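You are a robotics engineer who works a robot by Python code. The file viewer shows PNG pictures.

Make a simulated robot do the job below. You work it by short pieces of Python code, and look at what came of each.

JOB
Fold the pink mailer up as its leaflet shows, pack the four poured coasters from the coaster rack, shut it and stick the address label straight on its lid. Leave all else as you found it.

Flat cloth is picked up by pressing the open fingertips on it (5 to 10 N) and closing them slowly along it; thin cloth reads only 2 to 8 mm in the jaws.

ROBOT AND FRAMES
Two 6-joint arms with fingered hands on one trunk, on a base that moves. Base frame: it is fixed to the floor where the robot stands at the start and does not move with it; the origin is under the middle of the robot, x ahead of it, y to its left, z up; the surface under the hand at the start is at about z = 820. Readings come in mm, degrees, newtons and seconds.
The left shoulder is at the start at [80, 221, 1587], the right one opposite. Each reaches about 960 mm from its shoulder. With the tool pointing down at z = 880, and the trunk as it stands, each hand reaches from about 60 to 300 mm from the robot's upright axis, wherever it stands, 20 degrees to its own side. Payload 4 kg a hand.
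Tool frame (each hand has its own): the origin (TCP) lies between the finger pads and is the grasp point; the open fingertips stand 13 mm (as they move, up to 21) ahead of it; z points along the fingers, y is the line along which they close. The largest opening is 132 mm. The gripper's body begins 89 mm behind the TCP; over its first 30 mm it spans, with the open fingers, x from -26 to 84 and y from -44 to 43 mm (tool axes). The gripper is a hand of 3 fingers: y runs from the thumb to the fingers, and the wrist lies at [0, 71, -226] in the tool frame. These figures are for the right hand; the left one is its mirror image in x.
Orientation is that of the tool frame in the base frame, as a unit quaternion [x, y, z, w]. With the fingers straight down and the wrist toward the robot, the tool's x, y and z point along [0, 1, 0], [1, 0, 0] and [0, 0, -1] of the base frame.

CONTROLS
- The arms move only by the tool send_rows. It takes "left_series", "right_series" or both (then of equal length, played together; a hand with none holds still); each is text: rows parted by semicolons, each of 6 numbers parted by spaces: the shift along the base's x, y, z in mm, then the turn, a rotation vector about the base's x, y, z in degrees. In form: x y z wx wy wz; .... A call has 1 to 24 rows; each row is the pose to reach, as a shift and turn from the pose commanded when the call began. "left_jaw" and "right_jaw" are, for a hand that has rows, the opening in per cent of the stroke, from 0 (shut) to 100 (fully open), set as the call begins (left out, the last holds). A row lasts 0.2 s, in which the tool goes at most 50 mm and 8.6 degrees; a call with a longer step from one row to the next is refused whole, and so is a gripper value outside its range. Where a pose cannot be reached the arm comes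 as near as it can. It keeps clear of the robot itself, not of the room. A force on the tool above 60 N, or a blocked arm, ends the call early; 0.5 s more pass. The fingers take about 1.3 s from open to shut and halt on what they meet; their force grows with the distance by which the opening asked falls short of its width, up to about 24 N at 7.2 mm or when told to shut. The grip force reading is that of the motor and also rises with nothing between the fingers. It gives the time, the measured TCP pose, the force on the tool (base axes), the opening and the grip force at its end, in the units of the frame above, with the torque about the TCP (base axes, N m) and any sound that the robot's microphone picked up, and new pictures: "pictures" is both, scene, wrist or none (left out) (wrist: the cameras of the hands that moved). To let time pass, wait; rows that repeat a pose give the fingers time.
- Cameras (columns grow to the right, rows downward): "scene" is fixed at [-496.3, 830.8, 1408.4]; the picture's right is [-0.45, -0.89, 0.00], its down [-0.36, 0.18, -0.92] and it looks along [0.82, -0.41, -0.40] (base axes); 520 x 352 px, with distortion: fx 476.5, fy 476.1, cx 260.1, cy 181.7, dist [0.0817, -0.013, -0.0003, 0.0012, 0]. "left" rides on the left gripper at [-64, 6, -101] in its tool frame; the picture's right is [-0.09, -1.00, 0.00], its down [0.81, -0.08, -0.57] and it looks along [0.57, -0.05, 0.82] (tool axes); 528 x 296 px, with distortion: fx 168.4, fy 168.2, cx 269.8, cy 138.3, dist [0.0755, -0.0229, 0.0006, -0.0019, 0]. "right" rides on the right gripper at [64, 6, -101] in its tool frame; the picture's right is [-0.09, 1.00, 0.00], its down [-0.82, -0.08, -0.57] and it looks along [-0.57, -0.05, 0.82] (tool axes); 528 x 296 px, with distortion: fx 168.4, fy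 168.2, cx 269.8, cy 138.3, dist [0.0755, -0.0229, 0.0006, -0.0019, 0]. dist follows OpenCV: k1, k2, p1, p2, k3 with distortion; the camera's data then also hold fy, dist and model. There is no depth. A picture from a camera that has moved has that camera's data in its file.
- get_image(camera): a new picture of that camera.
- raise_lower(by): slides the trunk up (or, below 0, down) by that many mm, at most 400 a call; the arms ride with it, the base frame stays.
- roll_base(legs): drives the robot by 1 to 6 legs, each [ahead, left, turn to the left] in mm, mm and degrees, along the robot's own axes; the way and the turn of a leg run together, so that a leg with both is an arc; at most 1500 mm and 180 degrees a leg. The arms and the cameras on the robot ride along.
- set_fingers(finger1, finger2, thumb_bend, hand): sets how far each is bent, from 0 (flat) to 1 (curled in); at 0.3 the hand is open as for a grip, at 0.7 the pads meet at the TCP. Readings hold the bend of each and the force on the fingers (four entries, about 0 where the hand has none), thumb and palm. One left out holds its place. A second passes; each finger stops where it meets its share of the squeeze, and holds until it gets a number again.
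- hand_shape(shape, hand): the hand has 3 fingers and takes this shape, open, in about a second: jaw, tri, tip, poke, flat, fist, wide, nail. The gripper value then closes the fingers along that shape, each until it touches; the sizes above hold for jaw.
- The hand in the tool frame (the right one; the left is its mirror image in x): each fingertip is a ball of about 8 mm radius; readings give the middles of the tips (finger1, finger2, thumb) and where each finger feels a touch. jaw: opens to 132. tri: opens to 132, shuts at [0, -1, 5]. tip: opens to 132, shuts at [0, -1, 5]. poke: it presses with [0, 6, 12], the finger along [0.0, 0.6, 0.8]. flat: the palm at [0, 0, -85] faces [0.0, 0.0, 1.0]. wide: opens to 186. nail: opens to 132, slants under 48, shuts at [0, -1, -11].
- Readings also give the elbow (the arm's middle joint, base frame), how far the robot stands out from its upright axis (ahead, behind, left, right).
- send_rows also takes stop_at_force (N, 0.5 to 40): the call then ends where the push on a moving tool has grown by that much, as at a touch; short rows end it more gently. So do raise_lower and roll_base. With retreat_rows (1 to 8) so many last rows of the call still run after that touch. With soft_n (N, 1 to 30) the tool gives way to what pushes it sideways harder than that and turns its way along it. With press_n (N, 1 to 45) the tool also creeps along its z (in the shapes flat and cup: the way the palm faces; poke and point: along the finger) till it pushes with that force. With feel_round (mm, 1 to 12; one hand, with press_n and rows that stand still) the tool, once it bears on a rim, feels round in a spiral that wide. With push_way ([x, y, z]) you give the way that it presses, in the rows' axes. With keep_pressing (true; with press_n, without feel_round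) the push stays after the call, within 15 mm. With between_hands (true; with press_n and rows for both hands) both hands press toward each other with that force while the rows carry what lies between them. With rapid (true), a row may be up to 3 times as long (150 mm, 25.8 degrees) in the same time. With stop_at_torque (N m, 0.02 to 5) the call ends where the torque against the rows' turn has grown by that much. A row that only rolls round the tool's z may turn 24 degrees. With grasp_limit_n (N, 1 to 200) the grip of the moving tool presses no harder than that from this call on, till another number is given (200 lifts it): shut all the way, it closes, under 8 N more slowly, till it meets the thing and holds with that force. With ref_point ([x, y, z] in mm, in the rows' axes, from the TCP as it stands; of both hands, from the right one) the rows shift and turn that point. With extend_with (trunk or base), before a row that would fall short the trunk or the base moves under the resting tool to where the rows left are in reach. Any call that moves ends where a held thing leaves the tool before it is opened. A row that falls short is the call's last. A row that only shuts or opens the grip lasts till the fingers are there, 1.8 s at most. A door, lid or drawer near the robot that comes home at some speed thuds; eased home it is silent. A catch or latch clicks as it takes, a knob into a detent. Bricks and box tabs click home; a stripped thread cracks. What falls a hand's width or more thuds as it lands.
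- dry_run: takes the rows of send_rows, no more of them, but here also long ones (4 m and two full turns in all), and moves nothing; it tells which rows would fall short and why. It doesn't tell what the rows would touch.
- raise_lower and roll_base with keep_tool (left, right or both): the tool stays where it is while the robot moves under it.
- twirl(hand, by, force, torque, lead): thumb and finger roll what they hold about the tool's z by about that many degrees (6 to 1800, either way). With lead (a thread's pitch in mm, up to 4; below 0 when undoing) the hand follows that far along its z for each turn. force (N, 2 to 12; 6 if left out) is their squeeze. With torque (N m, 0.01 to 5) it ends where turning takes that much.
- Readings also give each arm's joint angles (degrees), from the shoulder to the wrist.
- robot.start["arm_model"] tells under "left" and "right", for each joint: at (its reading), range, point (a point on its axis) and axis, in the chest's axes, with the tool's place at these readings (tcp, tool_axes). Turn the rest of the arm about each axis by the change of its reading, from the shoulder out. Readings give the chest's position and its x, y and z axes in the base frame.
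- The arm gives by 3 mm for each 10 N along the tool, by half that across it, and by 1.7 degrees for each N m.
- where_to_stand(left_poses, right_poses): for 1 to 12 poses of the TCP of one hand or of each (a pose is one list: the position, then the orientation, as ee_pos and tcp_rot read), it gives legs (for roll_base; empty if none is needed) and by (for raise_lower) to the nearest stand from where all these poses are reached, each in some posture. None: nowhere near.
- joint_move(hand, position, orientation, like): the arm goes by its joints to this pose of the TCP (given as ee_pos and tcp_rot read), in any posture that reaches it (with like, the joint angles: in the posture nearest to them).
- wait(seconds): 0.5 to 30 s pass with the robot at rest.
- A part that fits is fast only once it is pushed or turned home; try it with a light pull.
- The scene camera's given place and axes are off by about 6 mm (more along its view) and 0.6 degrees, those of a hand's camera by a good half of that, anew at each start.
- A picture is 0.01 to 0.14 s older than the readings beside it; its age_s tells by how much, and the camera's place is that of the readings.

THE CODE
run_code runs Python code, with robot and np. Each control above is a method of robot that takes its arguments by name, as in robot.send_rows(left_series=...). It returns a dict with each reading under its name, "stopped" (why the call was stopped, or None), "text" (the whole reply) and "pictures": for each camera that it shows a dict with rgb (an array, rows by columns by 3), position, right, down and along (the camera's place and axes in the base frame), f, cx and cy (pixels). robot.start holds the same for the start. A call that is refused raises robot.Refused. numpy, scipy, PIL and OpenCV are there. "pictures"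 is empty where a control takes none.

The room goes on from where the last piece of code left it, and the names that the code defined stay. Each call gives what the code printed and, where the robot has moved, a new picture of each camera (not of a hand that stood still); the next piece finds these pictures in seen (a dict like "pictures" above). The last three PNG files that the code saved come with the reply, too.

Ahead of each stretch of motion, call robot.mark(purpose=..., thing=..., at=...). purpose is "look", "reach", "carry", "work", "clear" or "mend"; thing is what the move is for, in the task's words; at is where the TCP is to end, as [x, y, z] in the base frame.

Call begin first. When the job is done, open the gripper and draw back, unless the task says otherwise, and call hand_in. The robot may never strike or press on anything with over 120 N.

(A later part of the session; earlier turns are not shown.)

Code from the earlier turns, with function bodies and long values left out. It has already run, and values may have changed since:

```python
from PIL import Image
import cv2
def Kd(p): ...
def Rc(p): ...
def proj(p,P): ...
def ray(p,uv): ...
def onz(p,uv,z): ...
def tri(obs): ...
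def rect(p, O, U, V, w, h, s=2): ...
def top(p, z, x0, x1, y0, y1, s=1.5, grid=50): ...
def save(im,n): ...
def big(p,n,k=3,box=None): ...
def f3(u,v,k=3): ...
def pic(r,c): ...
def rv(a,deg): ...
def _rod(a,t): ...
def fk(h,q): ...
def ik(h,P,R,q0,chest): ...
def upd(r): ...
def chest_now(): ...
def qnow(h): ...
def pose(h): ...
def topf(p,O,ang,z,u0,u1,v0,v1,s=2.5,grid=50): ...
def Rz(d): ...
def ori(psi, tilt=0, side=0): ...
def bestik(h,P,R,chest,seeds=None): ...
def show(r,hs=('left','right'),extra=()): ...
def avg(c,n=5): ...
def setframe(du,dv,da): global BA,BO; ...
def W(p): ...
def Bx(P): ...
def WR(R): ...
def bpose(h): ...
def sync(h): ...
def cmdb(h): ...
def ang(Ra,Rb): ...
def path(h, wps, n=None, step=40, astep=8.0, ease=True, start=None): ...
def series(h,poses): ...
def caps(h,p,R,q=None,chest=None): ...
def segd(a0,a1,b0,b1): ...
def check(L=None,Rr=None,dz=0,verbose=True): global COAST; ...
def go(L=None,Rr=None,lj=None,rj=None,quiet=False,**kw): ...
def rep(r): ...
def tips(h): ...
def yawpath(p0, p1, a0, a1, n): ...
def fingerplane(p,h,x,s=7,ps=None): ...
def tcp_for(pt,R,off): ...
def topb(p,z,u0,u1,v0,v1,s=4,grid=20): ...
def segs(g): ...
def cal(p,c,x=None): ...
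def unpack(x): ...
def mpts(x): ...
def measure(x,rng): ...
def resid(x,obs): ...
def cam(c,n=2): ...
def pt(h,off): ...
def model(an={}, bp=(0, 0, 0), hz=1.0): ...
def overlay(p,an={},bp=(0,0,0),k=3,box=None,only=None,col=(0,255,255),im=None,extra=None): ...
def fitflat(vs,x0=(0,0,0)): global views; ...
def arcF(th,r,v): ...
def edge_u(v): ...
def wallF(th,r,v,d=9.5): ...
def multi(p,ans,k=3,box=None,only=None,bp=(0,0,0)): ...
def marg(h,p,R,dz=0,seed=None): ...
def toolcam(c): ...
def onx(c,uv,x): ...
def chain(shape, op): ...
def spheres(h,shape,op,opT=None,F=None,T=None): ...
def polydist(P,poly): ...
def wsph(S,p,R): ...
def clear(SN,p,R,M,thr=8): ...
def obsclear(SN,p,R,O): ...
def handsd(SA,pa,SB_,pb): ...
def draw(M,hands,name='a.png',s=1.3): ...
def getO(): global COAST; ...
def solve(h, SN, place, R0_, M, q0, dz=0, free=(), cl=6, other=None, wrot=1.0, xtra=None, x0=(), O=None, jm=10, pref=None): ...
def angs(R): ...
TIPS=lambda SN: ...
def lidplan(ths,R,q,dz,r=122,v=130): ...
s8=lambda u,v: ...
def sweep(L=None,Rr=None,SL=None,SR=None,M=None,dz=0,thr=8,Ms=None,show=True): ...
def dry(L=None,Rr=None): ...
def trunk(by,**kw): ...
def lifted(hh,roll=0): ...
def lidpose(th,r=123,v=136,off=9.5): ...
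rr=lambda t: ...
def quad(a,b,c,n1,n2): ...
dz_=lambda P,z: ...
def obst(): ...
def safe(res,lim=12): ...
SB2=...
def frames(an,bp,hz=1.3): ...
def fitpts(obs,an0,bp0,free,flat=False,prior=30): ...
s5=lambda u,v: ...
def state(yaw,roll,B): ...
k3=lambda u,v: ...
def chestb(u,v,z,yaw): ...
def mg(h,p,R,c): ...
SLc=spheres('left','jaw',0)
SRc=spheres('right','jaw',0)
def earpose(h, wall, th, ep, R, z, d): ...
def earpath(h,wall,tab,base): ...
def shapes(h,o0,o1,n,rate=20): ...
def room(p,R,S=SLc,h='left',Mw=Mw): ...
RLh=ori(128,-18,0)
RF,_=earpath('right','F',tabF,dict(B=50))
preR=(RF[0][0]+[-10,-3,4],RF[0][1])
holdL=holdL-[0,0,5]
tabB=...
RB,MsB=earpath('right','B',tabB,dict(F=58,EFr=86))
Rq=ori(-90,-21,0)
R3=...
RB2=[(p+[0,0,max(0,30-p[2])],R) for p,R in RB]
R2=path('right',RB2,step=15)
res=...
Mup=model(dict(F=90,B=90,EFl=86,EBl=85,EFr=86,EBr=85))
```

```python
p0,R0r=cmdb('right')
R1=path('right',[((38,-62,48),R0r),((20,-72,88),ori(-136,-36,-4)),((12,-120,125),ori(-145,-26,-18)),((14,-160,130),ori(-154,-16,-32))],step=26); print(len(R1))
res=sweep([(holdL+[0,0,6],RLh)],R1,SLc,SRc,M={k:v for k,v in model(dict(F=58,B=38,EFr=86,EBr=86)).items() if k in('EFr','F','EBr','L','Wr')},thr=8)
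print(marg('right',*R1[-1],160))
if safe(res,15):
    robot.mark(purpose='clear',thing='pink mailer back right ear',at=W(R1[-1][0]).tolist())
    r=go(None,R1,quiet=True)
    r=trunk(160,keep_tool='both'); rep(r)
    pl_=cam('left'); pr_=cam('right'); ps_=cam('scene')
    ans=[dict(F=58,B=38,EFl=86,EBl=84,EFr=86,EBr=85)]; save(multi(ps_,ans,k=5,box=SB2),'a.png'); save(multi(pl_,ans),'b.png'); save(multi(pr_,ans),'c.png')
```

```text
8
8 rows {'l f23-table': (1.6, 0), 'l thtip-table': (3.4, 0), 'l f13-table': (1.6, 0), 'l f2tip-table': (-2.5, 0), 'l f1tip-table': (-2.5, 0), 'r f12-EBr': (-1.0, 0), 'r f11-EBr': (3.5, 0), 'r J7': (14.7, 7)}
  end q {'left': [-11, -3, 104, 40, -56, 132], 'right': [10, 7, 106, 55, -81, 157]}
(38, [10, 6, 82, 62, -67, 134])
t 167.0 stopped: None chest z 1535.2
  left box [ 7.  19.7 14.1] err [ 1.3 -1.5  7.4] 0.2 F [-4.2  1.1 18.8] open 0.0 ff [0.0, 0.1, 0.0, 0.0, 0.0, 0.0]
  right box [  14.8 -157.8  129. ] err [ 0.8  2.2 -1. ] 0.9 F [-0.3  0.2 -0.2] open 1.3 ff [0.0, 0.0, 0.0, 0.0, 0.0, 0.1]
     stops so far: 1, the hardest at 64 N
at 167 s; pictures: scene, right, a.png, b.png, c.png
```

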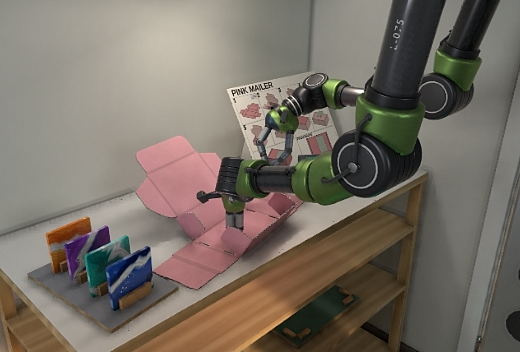

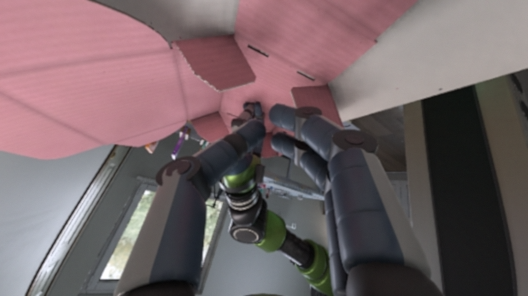

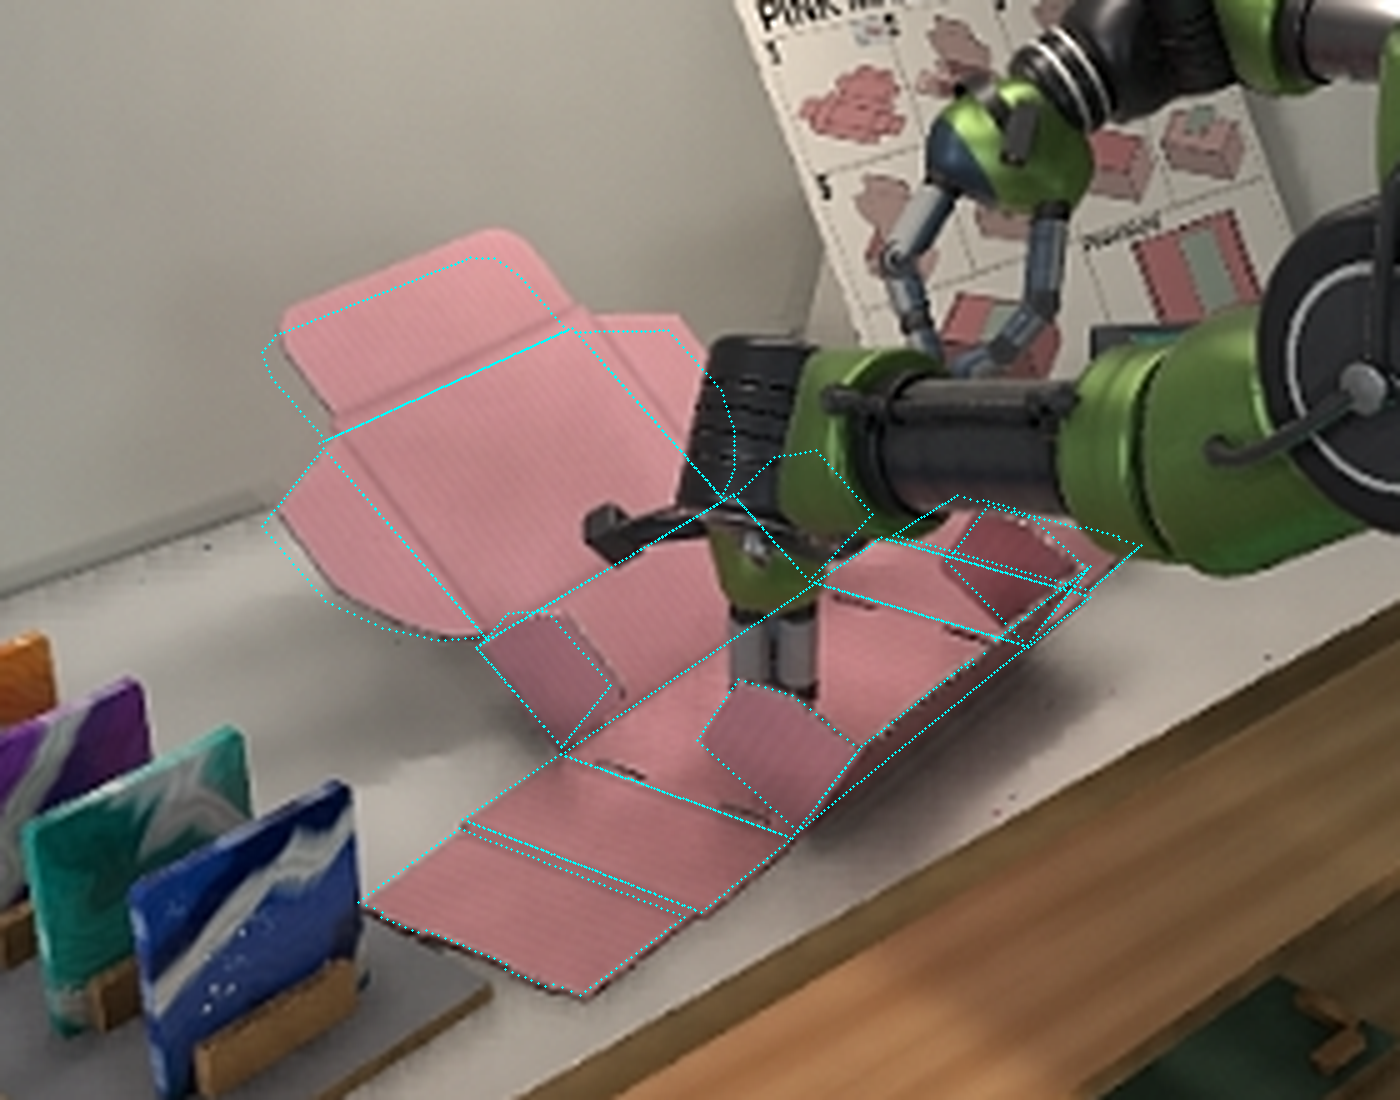

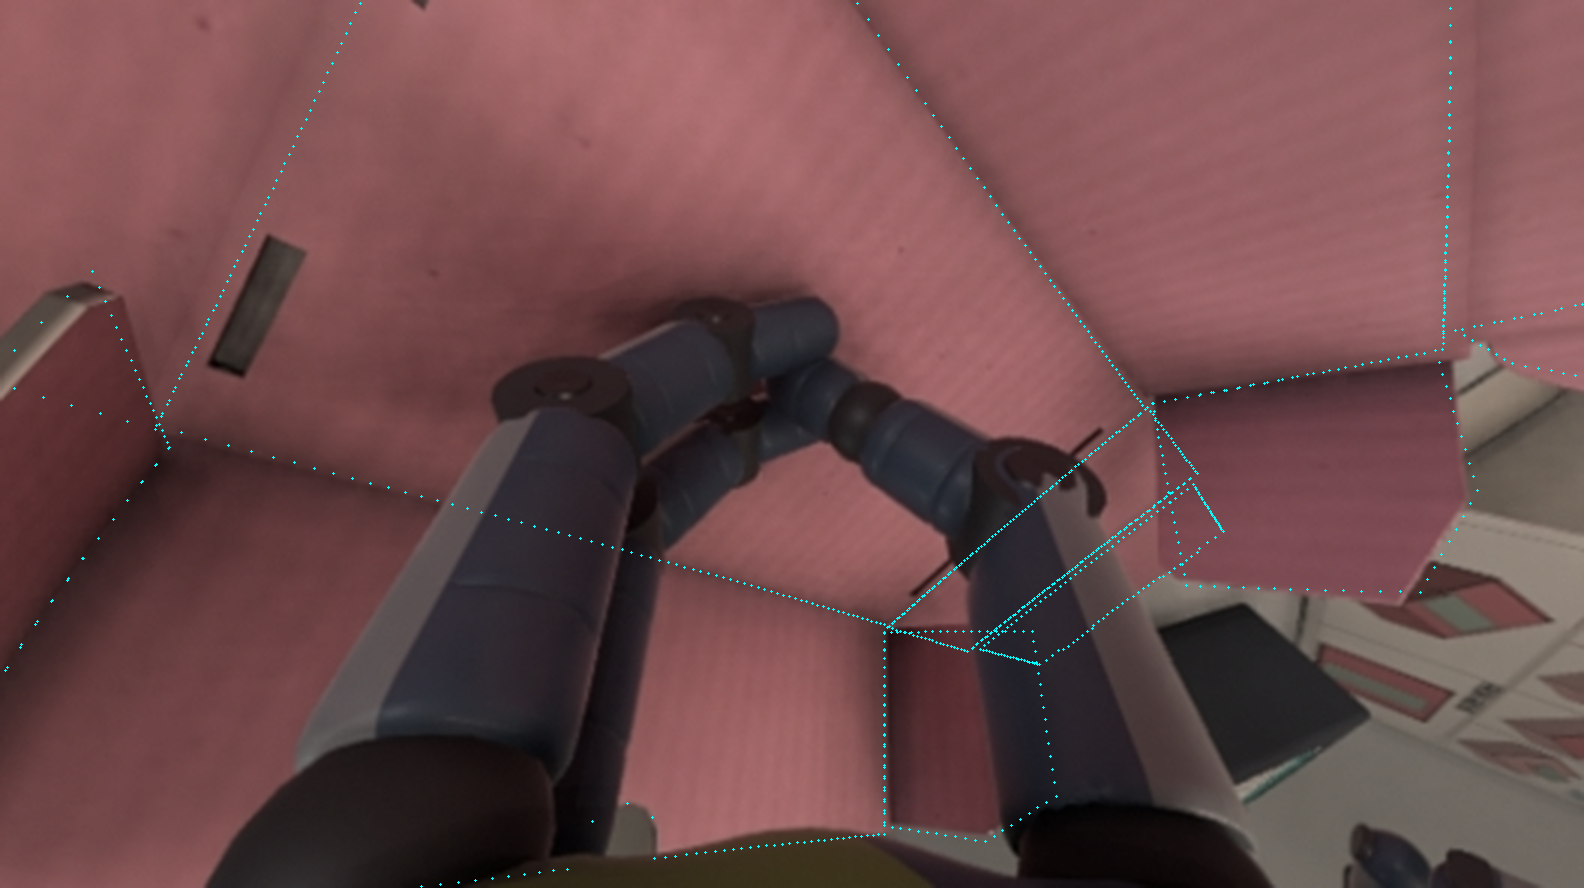

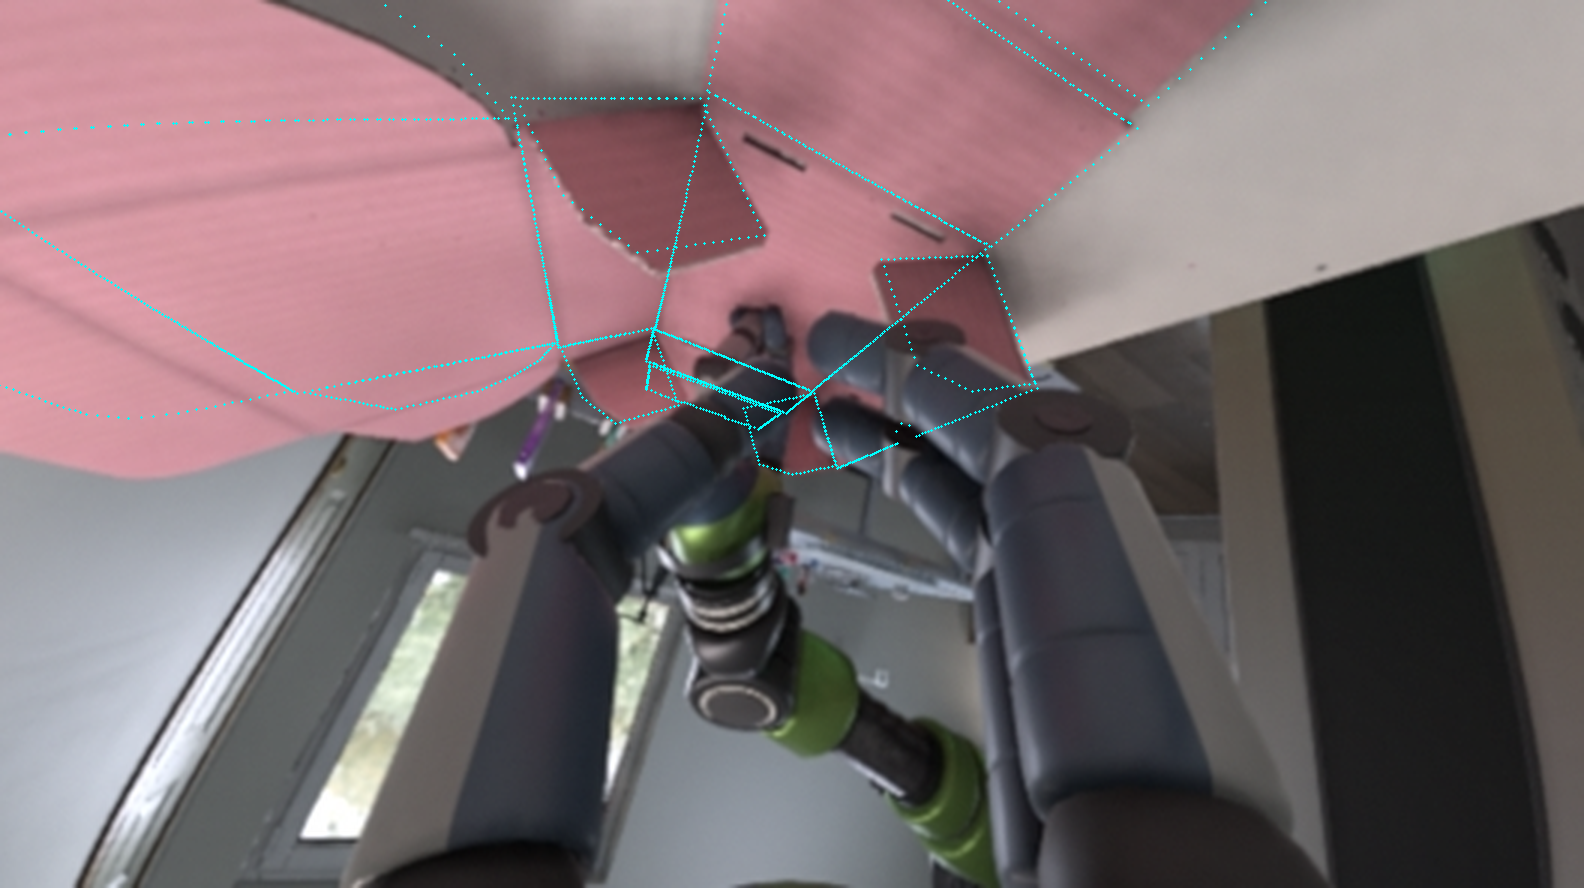

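```python
ch=chest_now(); SRw=spheres('right','jaw',186); TW=np.array([0,-101,4.])
Mn=model(dict(F=58,B=44,EFl=86,EBl=84,EFr=91,EBr=90)); O=getO()
print(np.round(O['disp'][np.argsort(-O['disp'][:,1])[:6]]))
def show(h,S,p,R,M,thr=8):
    print(np.round(p),angs(R),{a+'-'+b:d for (a,b),d in clear(S,p,R,M,thr).items()},{o+':'+str(S[1][d.argmin()]):round(d.min()) for o,d in obsclear(S,p,R,O).items() if d.min()<45},marg(h,p,R))
for th,ps,tl,sd in[((118,-138,75),-168,0,-42),((118,-132,24),-170,3,-46),((116,-99,21),-170,3,-50),((100,-98,21),-171,3,-52),((92,-98,22),-174,3,-54),((92,-99,24),-182,2,-55)]:
    R=ori(ps,tl,sd); show('right',SRw,tcp_for(th,R,TW),R,Mn)
```

```text
[[ -64. -281.   75.]
 [ -74. -290.   75.]
 [ -57. -290.   75.]
 [ -27. -293.   20.]
 [ -27. -293.   45.]
 [ -27. -293.   73.]]
[  20. -162.   78.] [-168, 0, -42] {} {} (22, [10, 12, 66, 57, -61, 150])
[  19. -152.   32.] [-170, 3, -46] {} {'disp:cam': 43} (29, [10, 17, 48, 64, -56, 142])
[  17. -120.   29.] [-170, 3, -50] {'th3-B': 1.5, 'th2-B': -0.1, 'th3-EBr': 1.5, 'th2-EBr': -0.1} {} (31, [7, 18, 43, 70, -54, 141])
[   1. -117.   29.] [-171, 3, -52] {'thtip-B': -0.6, 'th3-B': -6.2, 'th2-B': -0.9, 'thtip-EBr': 1.9, 'th3-EBr': -6.2, 'th2-EBr': -2.3} {'disp:wrist': 41} (30, [7, 15, 47, 71, -55, 142])
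[  -8. -112.   30.] [-174, 3, -54] {'f23-F': 4.0, 'f2tip-F': 6.2, 'thtip-B': -6.9, 'th3-B': -7.7, 'th2-B': 3.4, 'f23-EFr': 4.0, 'f2tip-EFr': 6.2, 'thtip-EBr': -1.9, 'th3-EBr': -8.2, 'th2-EBr': -2.4} {'disp:wrist': 35} (28, [8, 12, 51, 73, -53, 143])
[ -9. -99.  30.] [178, 2, -55] {'f23-F': -9.2, 'f22-F': -4.7, 'f12-F': 4.1, 'f13-F': 4.3, 'f2tip-F': 5.8, 'thtip-B': -8.3, 'th3-B': -5.8, 'th2-B': 5.6, 'f23-EFr': -3.6, 'f22-EFr': -10.3, 'f13-EFr': 4.3, 'f12-EFr': 4.1, 'thtip-EBr': -3.2, 'th3-EBr': -8.8, 'th2-EBr': -2.5} {'disp:wrist': 32} (25, [5, 6, 57, 76, -45, 147])
at 167 s; pictures: none, as the robot has not moved
```

```python
wp=[((20,-164,80),ori(-168,0,-42)),((21,-152,33),ori(-170,3,-46)),((21,-120,29),ori(-170,3,-50)),((-16,-119,31),ori(-171,3,-53)),((-16,-101,33),ori(-183,2,-55))]
R1=path('right',wp[:2],step=30)+path('right',wp[2:],step=13,astep=4,start=(np.array(wp[1][0],float),wp[1][1])); print(len(R1))
res=sweep([(holdL+[0,0,6],RLh)],R1,SLc,SRw,M={k:v for k,v in Mn.items() if k in('EFr','F','L','Wr','Sr','Ir')},thr=8)
if safe(res,15):
    robot.mark(purpose='reach',thing='pink mailer front and back walls',at=W(R1[-1][0]).tolist())
    r=upd(robot.hand_shape(shape='wide',hand='right')); print(r['right_fingertips'])
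    r=go(None,R1)
    pl_=cam('left'); pr_=cam('right'); ps_=cam('scene')
    ans=[dict(F=58,B=70,EFl=86,EBl=84,EFr=91,EBr=90)]; save(multi(ps_,ans,k=5,box=SB2),'a.png'); save(multi(pl_,ans),'b.png'); save(multi(pr_,ans),'c.png')
```

```text
14
14 rows {'l f23-table': (1.6, 0), 'l thtip-table': (3.4, 0), 'l f13-table': (1.6, 0), 'l f2tip-table': (-2.5, 0), 'l f1tip-table': (-2.5, 0), 'r thtip-Wr': (5.6, 3), 'r f23-F': (-4.9, 13), 'r f23-EFr': (-2.6, 12), 'r f22-F': (-8.6, 13), 'r f22-EFr': (-9.6, 13), 'r f12-F': (6.7, 13), 'r f12-EFr': (6.7, 13)}
  end q {'left': [-11, 1, 72, 59, -38, 104], 'right': [6, 4, 61, 75, -45, 149]}
[[11.5, 98.4, -8.9], [-11.1, 100.7, -10.3], [-0.2, -100.2, -12.5]]
t 171.3 stopped: None chest z 1537.5
  left box [ 7.1 19.7 14. ] err [ 1.3 -1.5  7.3] 0.2 F [-2.   0.6 18.2] open 0.0 ff [0.1, 0.0, 0.0, 0.0, 0.0, 0.1]
  right box [ -17.4 -100.6   33.1] err [-1.4  0.4  0.1] 0.8 F [ 0.2 -0.7 -0.1] open 183.7 ff [0.0, 0.1, 0.0, 0.1, 0.0, 0.1]
     right joints allow a turn about the tool's z of: [10.0, -60.0]
     stops so far: 1, the hardest at 64 N
at 171 s; pictures: scene, right, a.png, b.png, c.png
```

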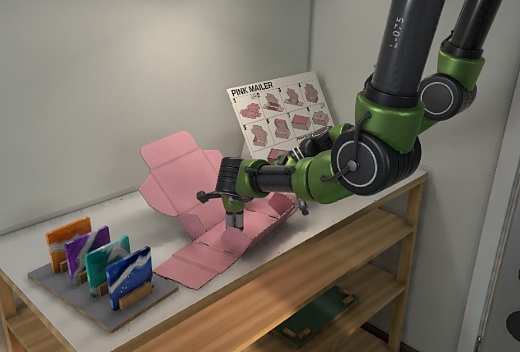

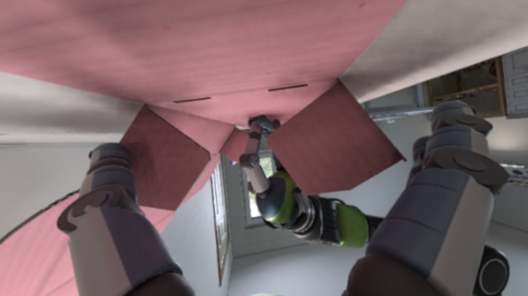

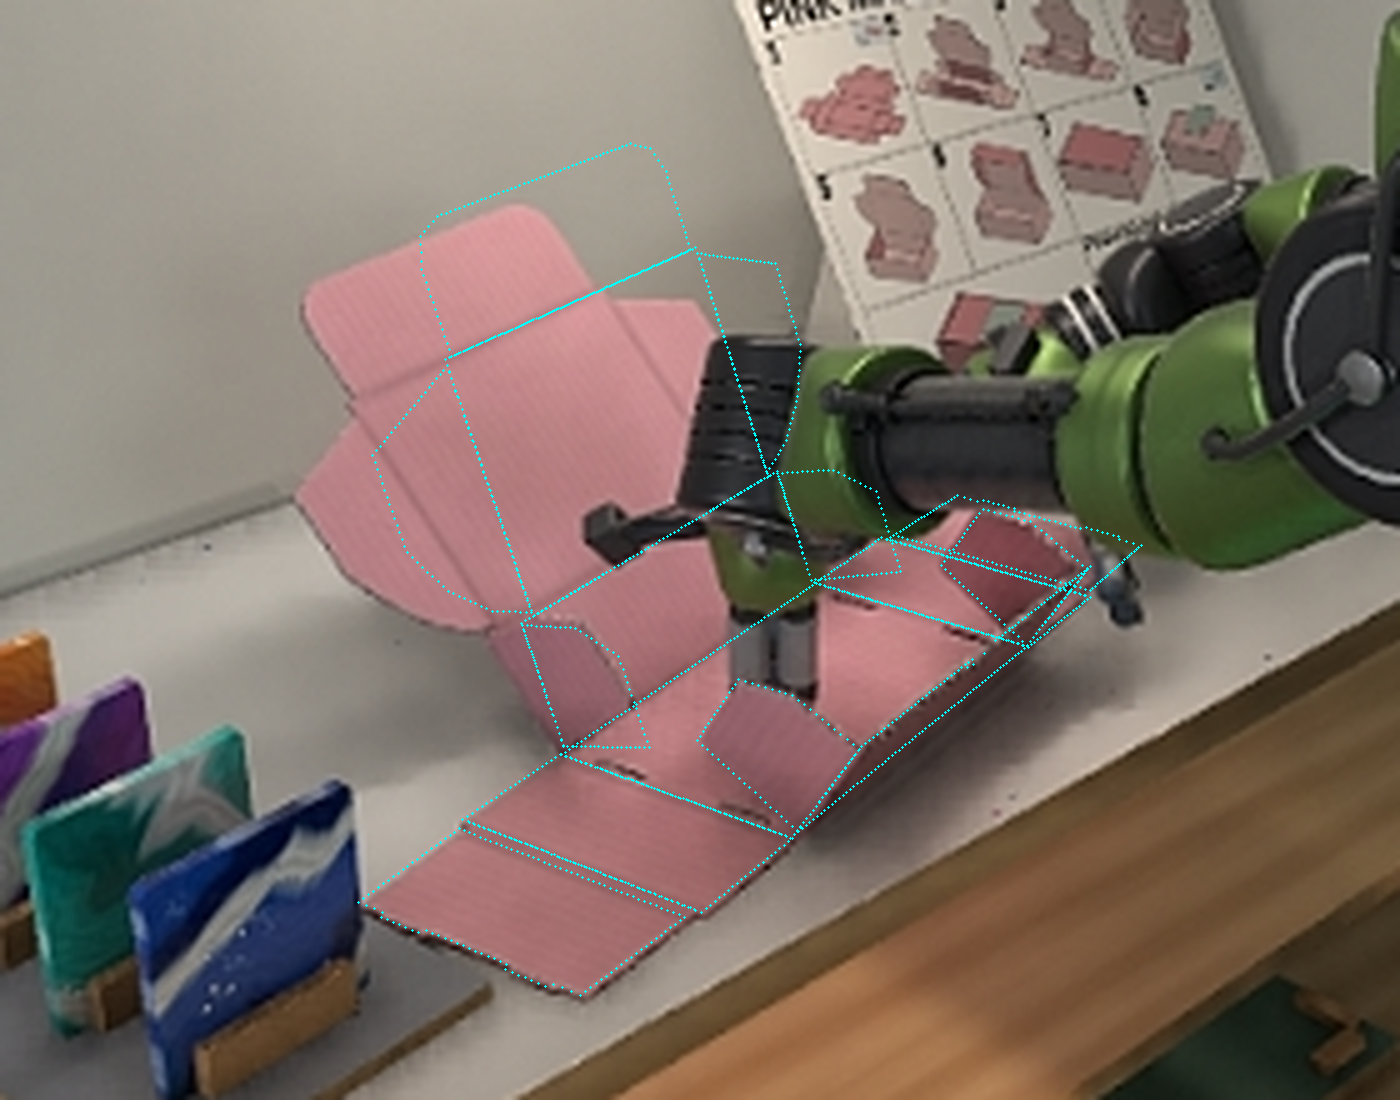

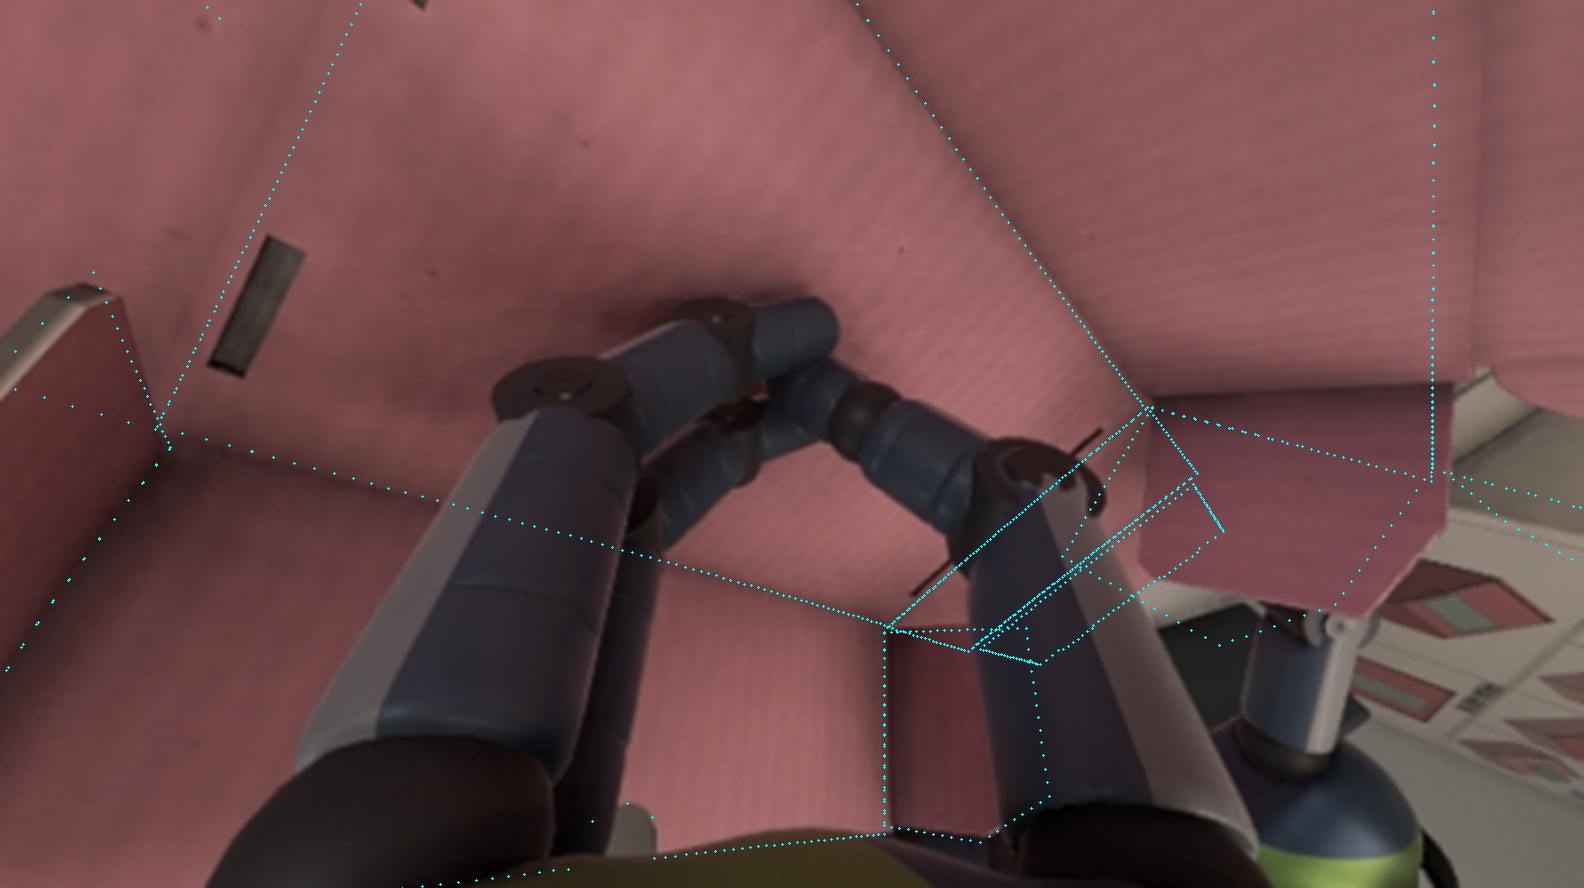

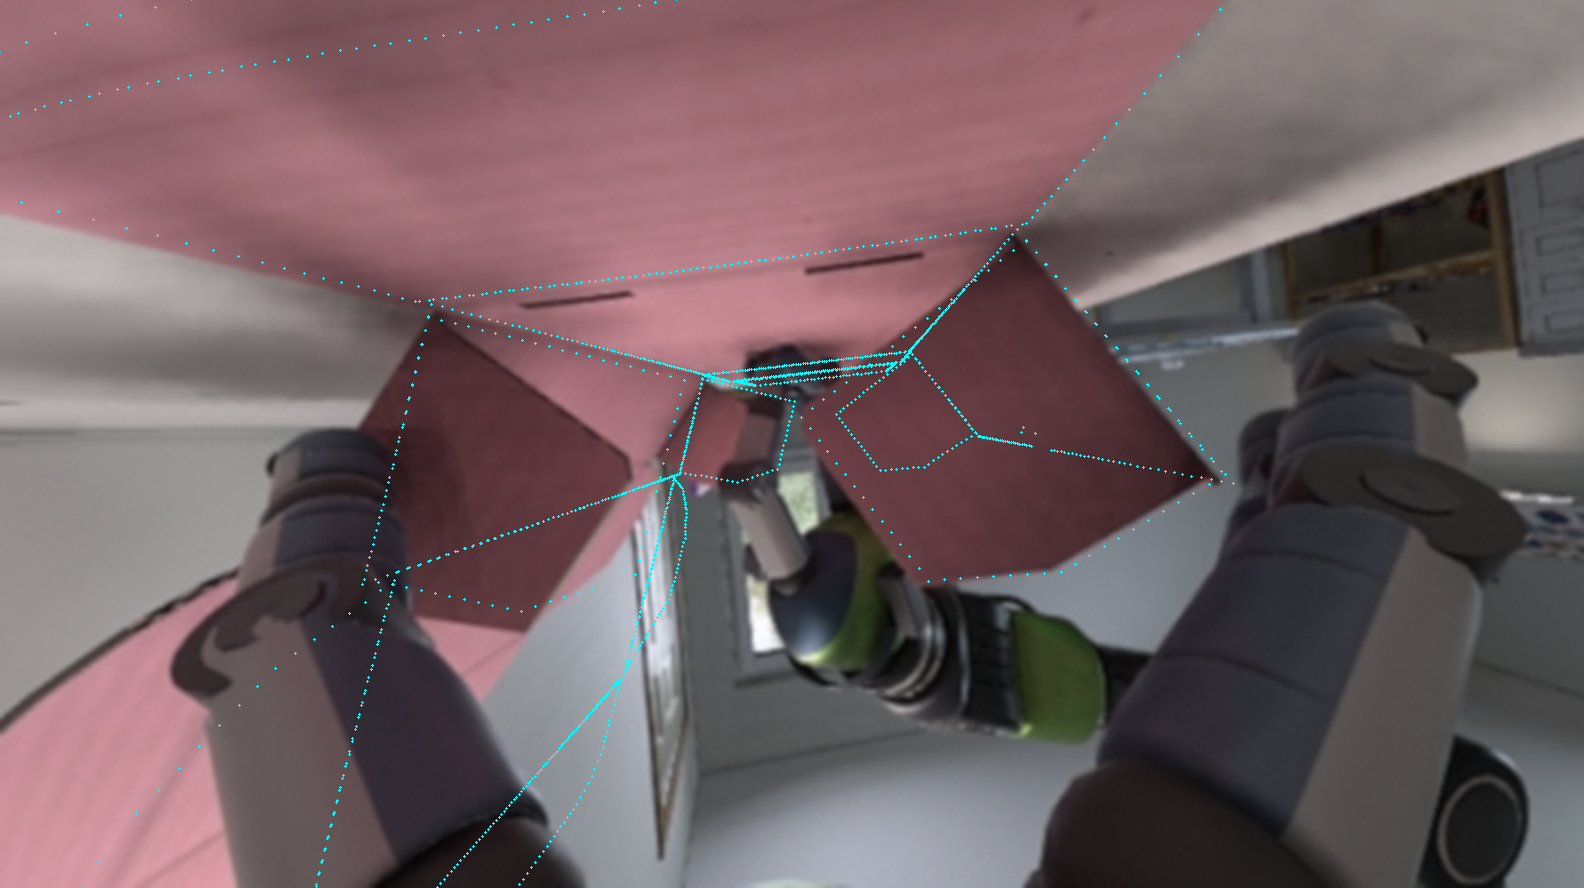

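```python
_chain0=chain
def chain(shape,op):
    if shape!='nail' and op>132:
        t=(op-132)/52; F0,T0=_chain0('jaw',132); F1=[(30,-95),(66,-57),(84,-30),(100,-10)]; T1=[(-30,-95),(-66,-55),(-88,-28),(-100,-12.5)]
        ip=lambda A,B_:[(a[0]+(b[0]-a[0])*t,a[1]+(b[1]-a[1])*t+3.2*t*(1-t)*k/3*2) for k,(a,b) in enumerate(zip(A,B_))]
        return ip(F0,F1),ip(T0,T1)
    return _chain0(shape,op)
SRw=spheres('right','jaw',184)
def drawhand(p,h,S,k=3):
    im=np.array(Image.fromarray(p['rgb']).resize((528*k,296*k),Image.LANCZOS)); pp,R=bpose(h)
    for c,n in zip(S[0],S[1]):
        if n[0] in 'ft':
            X=W(pp+R@c[:3]); uv=proj(p,X); d=np.linalg.norm(X-p['position'])
            if uv[0]>-500: cv2.circle(im,(int(uv[0]*k),int(uv[1]*k)),int(c[3]/d*168*k),(0,255,255),1)
    return im
save(drawhand(pr_,'right',SRw),'a.png'); print(np.round(tips('right'),1))
Mn=model(dict(F=58,B=49,EFl=86,EBl=84,EFr=91,EBr=93)); TW=np.array([0,-100,-12.5])
for th,ps,tl,sd in[((114,-117,22),-176,4,-53),((114,-96,20),-171,4,-50),((84,-96,22),-172,4,-53),((84,-97,26),-183,3,-55)]:
    R=ori(ps,tl,sd); p=tcp_for(th,R,TW); show('right',SRw,p,R,Mn); print('    f',np.round(p+R@np.array([12,100,-10])),np.round(p+R@np.array([-12,100,-10])))
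```

```text
[[-120.5 -114.7   33.9]
 [-118.2  -99.2   52.7]
 [  83.3 -114.7   36.8]]
[  13. -114.   21.] [-176, 4, -53] {'f2tip-EFr': 7.3} {'disp:wrist': 32} (29, [7, 16, 44, 74, -50, 142])
    f [ -85. -136.   25.] [ -85. -122.   44.]
[  13. -102.   19.] [-171, 4, -50] {'f2tip-F': 4.8, 'th3-B': 4.0, 'th2-B': -1.2, 'f23-EFr': 7.0, 'f2tip-EFr': 3.2, 'th3-EBr': 4.0, 'th2-EBr': -1.2} {'disp:wrist': 41} (30, [4, 18, 42, 71, -51, 141])
    f [ -83. -133.   23.] [ -84. -118.   42.]
[ -17. -100.   21.] [-172, 4, -53] {'f23-F': 7.5, 'thtip-B': -8.7, 'th3-B': -4.6, 'th2-B': 3.8, 'f23-EFr': 7.5, 'thtip-EBr': -0.3, 'th3-EBr': -9.3, 'th2-EBr': -5.9} {'disp:wrist': 31} (28, [6, 12, 50, 72, -53, 143])
    f [-114. -129.   25.] [-114. -115.   44.]
[-16. -82.  24.] [177, 3, -55] {'f23-F': -5.1, 'f22-F': -9.9, 'f12-F': -1.0, 'f13-F': 6.8, 'f2tip-F': 8.0, 'thtip-B': -6.1, 'th3-B': -1.5, 'th2-B': 7.7, 'f23-EFr': 6.8, 'f22-EFr': -9.9, 'f12-EFr': -1.0, 'f21-EFr': 0.5, 'f13-EFr': 6.9, 'thtip-EBr': -1.5, 'th3-EBr': -9.2, 'th2-EBr': -6.5} {'disp:wrist': 32} (23, [3, 5, 58, 77, -42, 148])
    f [-116.  -91.   25.] [-115.  -78.   45.]
at 171 s; pictures: a.png
```

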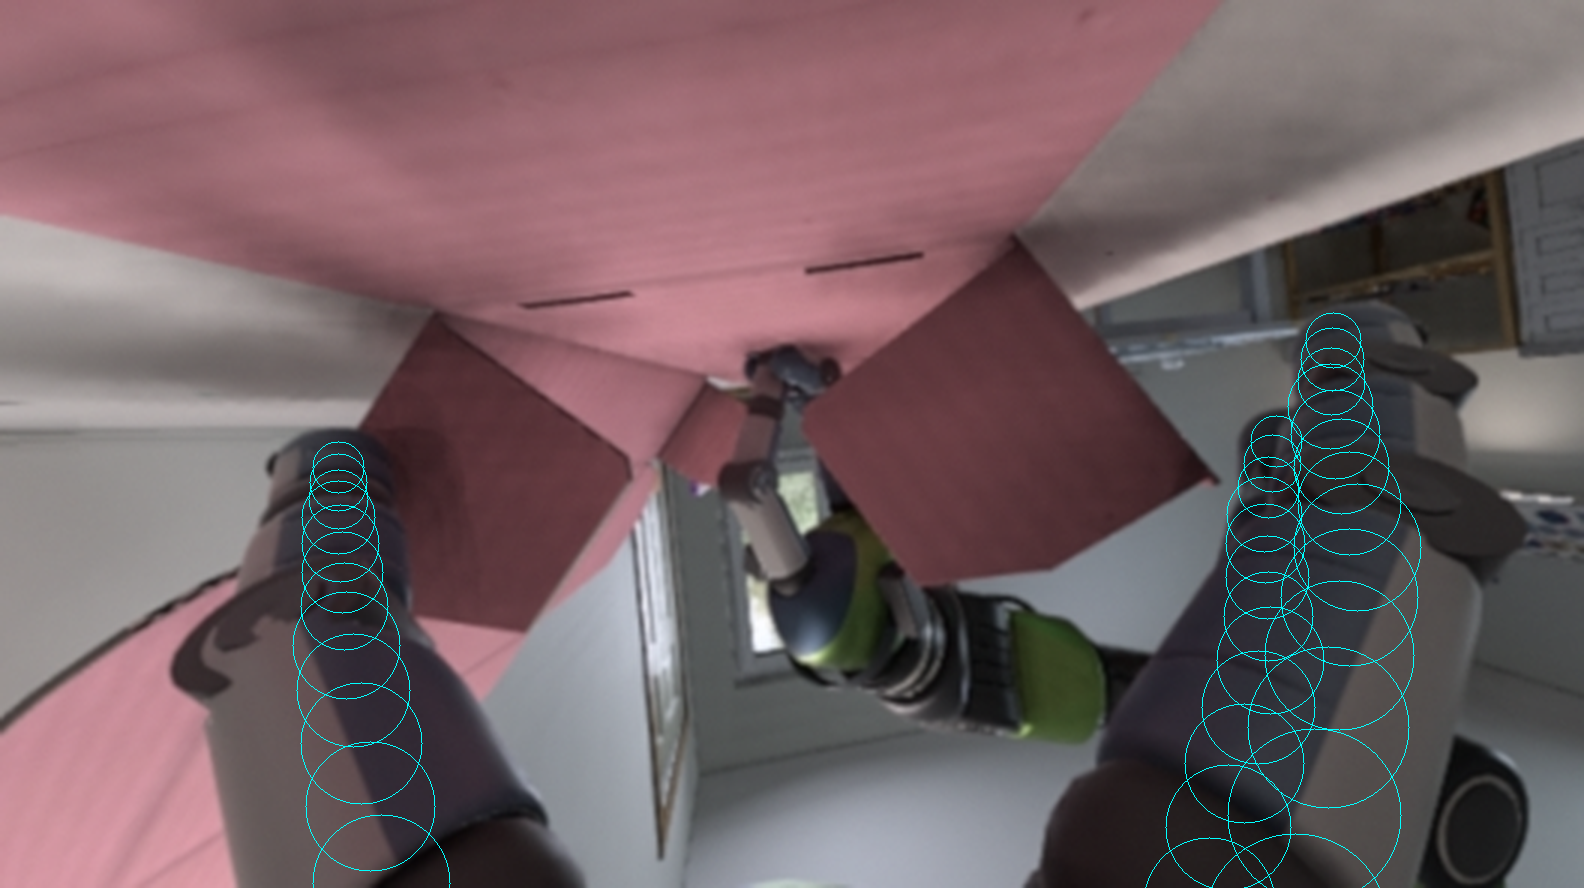

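```python
Mup=model(dict(F=91,B=91,EFl=86,EBl=85,EFr=91,EBr=92))
Rg=ori(-182,1,-56)
for v in(-100,-97,-94):
  for op in range(170,130,-1):
    S=spheres('right','jaw',op); p=np.array([0,v,40.]); C=wsph(S[0],p,Rg)
    d={k:(polydist(C,Mup[k])-S[0][:,3]-1.4) for k in('F','B')}
    if d['F'].min()+d['B'].min()<0: break
  print(v,op,{k:(str(S[1][x.argmin()]),round(x.min(),1)) for k,x in d.items()},'f1',d['F'][[n[:2]=='f1' for n in S[1]]].min().round(1),np.round(C[['tip' in n for n in S[1]]]).tolist())
wp=[]
for th,ps,tl,sd in[((98,-117,28),-184,3,-55),((111,-116,22),-183,3,-54),((111,-96,20),-177.5,3,-53)]:
    R=ori(ps,tl,sd); p=tcp_for(th,R,TW); wp.append((p,R)); show('right',SRw,p,R,model(dict(F=84,B=49,EFr=91,EBr=93))); print('    f',np.round(p+R@np.array([12,100,-10])),np.round(p+R@np.array([-12,100,-10])))
R1=path('right',wp,step=9,astep=3)
robot.mark(purpose='mend',thing='pink mailer front and back walls',at=W(R1[-1][0]).tolist())
r=go(None,R1); print(np.round(tips('right'),1))
pl_=cam('left'); pr_=cam('right'); ps_=cam('scene')
ans=[dict(F=80,B=50,EFl=86,EBl=84,EFr=91,EBr=90)]; save(multi(ps_,ans,k=5,box=SB2),'a.png'); save(multi(pr_,ans),'c.png')
```

```text
-100 149 {'F': ('f22', np.float64(-4.1)), 'B': ('th2', np.float64(3.7))} f1 4.1 [[-83.0, -103.0, 31.0], [-82.0, -89.0, 51.0], [82.0, -103.0, 39.0]]
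-97 153 {'F': ('f22', np.float64(-3.6)), 'B': ('th2', np.float64(3.1))} f1 4.4 [[-85.0, -100.0, 31.0], [-84.0, -87.0, 51.0], [84.0, -101.0, 39.0]]
-94 157 {'F': ('f22', np.float64(-3.5)), 'B': ('th2', np.float64(2.9))} f1 4.1 [[-87.0, -98.0, 32.0], [-86.0, -85.0, 52.0], [86.0, -99.0, 40.0]]
[  -1. -100.   26.] [176, 3, -55] {'f23-F': 7.7, 'f22-F': 2.4, 'thtip-B': 3.9, 'th3-B': 6.0, 'f23-EFr': 7.7, 'f22-EFr': 2.4, 'thtip-EBr': 3.9, 'th3-EBr': 6.0} {'disp:wrist': 29} (24, [5, 7, 56, 77, -43, 148])
    f [-102. -108.   27.] [-100.  -94.   47.]
[  11. -101.   20.] [177, 3, -54] {'f2tip-F': 7.3, 'f23-F': -3.8, 'f22-F': -3.0, 'f23-EFr': -3.8, 'f22-EFr': -3.0} {'disp:wrist': 25} (26, [5, 11, 50, 77, -43, 145])
    f [ -89. -111.   21.] [-88. -97.  41.]
[ 10. -90.  18.] [-178, 3, -53] {'f23-F': -4.3, 'f22-F': -5.8, 'f13-F': 7.1, 'th3-B': 1.3, 'th2-B': -4.1, 'f23-EFr': -4.3, 'f22-EFr': -5.8, 'f13-EFr': 7.1, 'th3-EBr': 1.3, 'th2-EBr': -4.1} {'disp:wrist': 29} (29, [4, 14, 46, 76, -46, 142])
    f [ -89. -110.   19.] [-89. -95.  39.]
t 173.1 stopped: None chest z 1537.5
  left box [ 7.2 19.7 14. ] err [ 1.5 -1.5  7.3] 0.2 F [-2.8  1.9 17.9] open 0.0 ff [0.1, 0.0, 0.0, 0.1, 0.1, 0.0]
  right box [ 10.2 -87.9  17.3] err [-0.2  2.5 -0.4] 0.4 F [-0.9 -2.1  0.7] open 184.9 ff [0.0, 1.7, 0.0, 0.0, 0.6, 0.0]
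     right_touch: [-, [-15.6, 88.0, -25.9], [-6.8, -84.9, -26.0]]
     right joints allow a turn about the tool's z of: [10.0, -30.0]
     stops so far: 1, the hardest at 64 N
[[ -91.1 -111.1   20.8]
 [ -91.8  -97.3   41.1]
 [ 113.4  -94.5   20.5]]
at 173 s; pictures: scene, right, a.png, c.png
```

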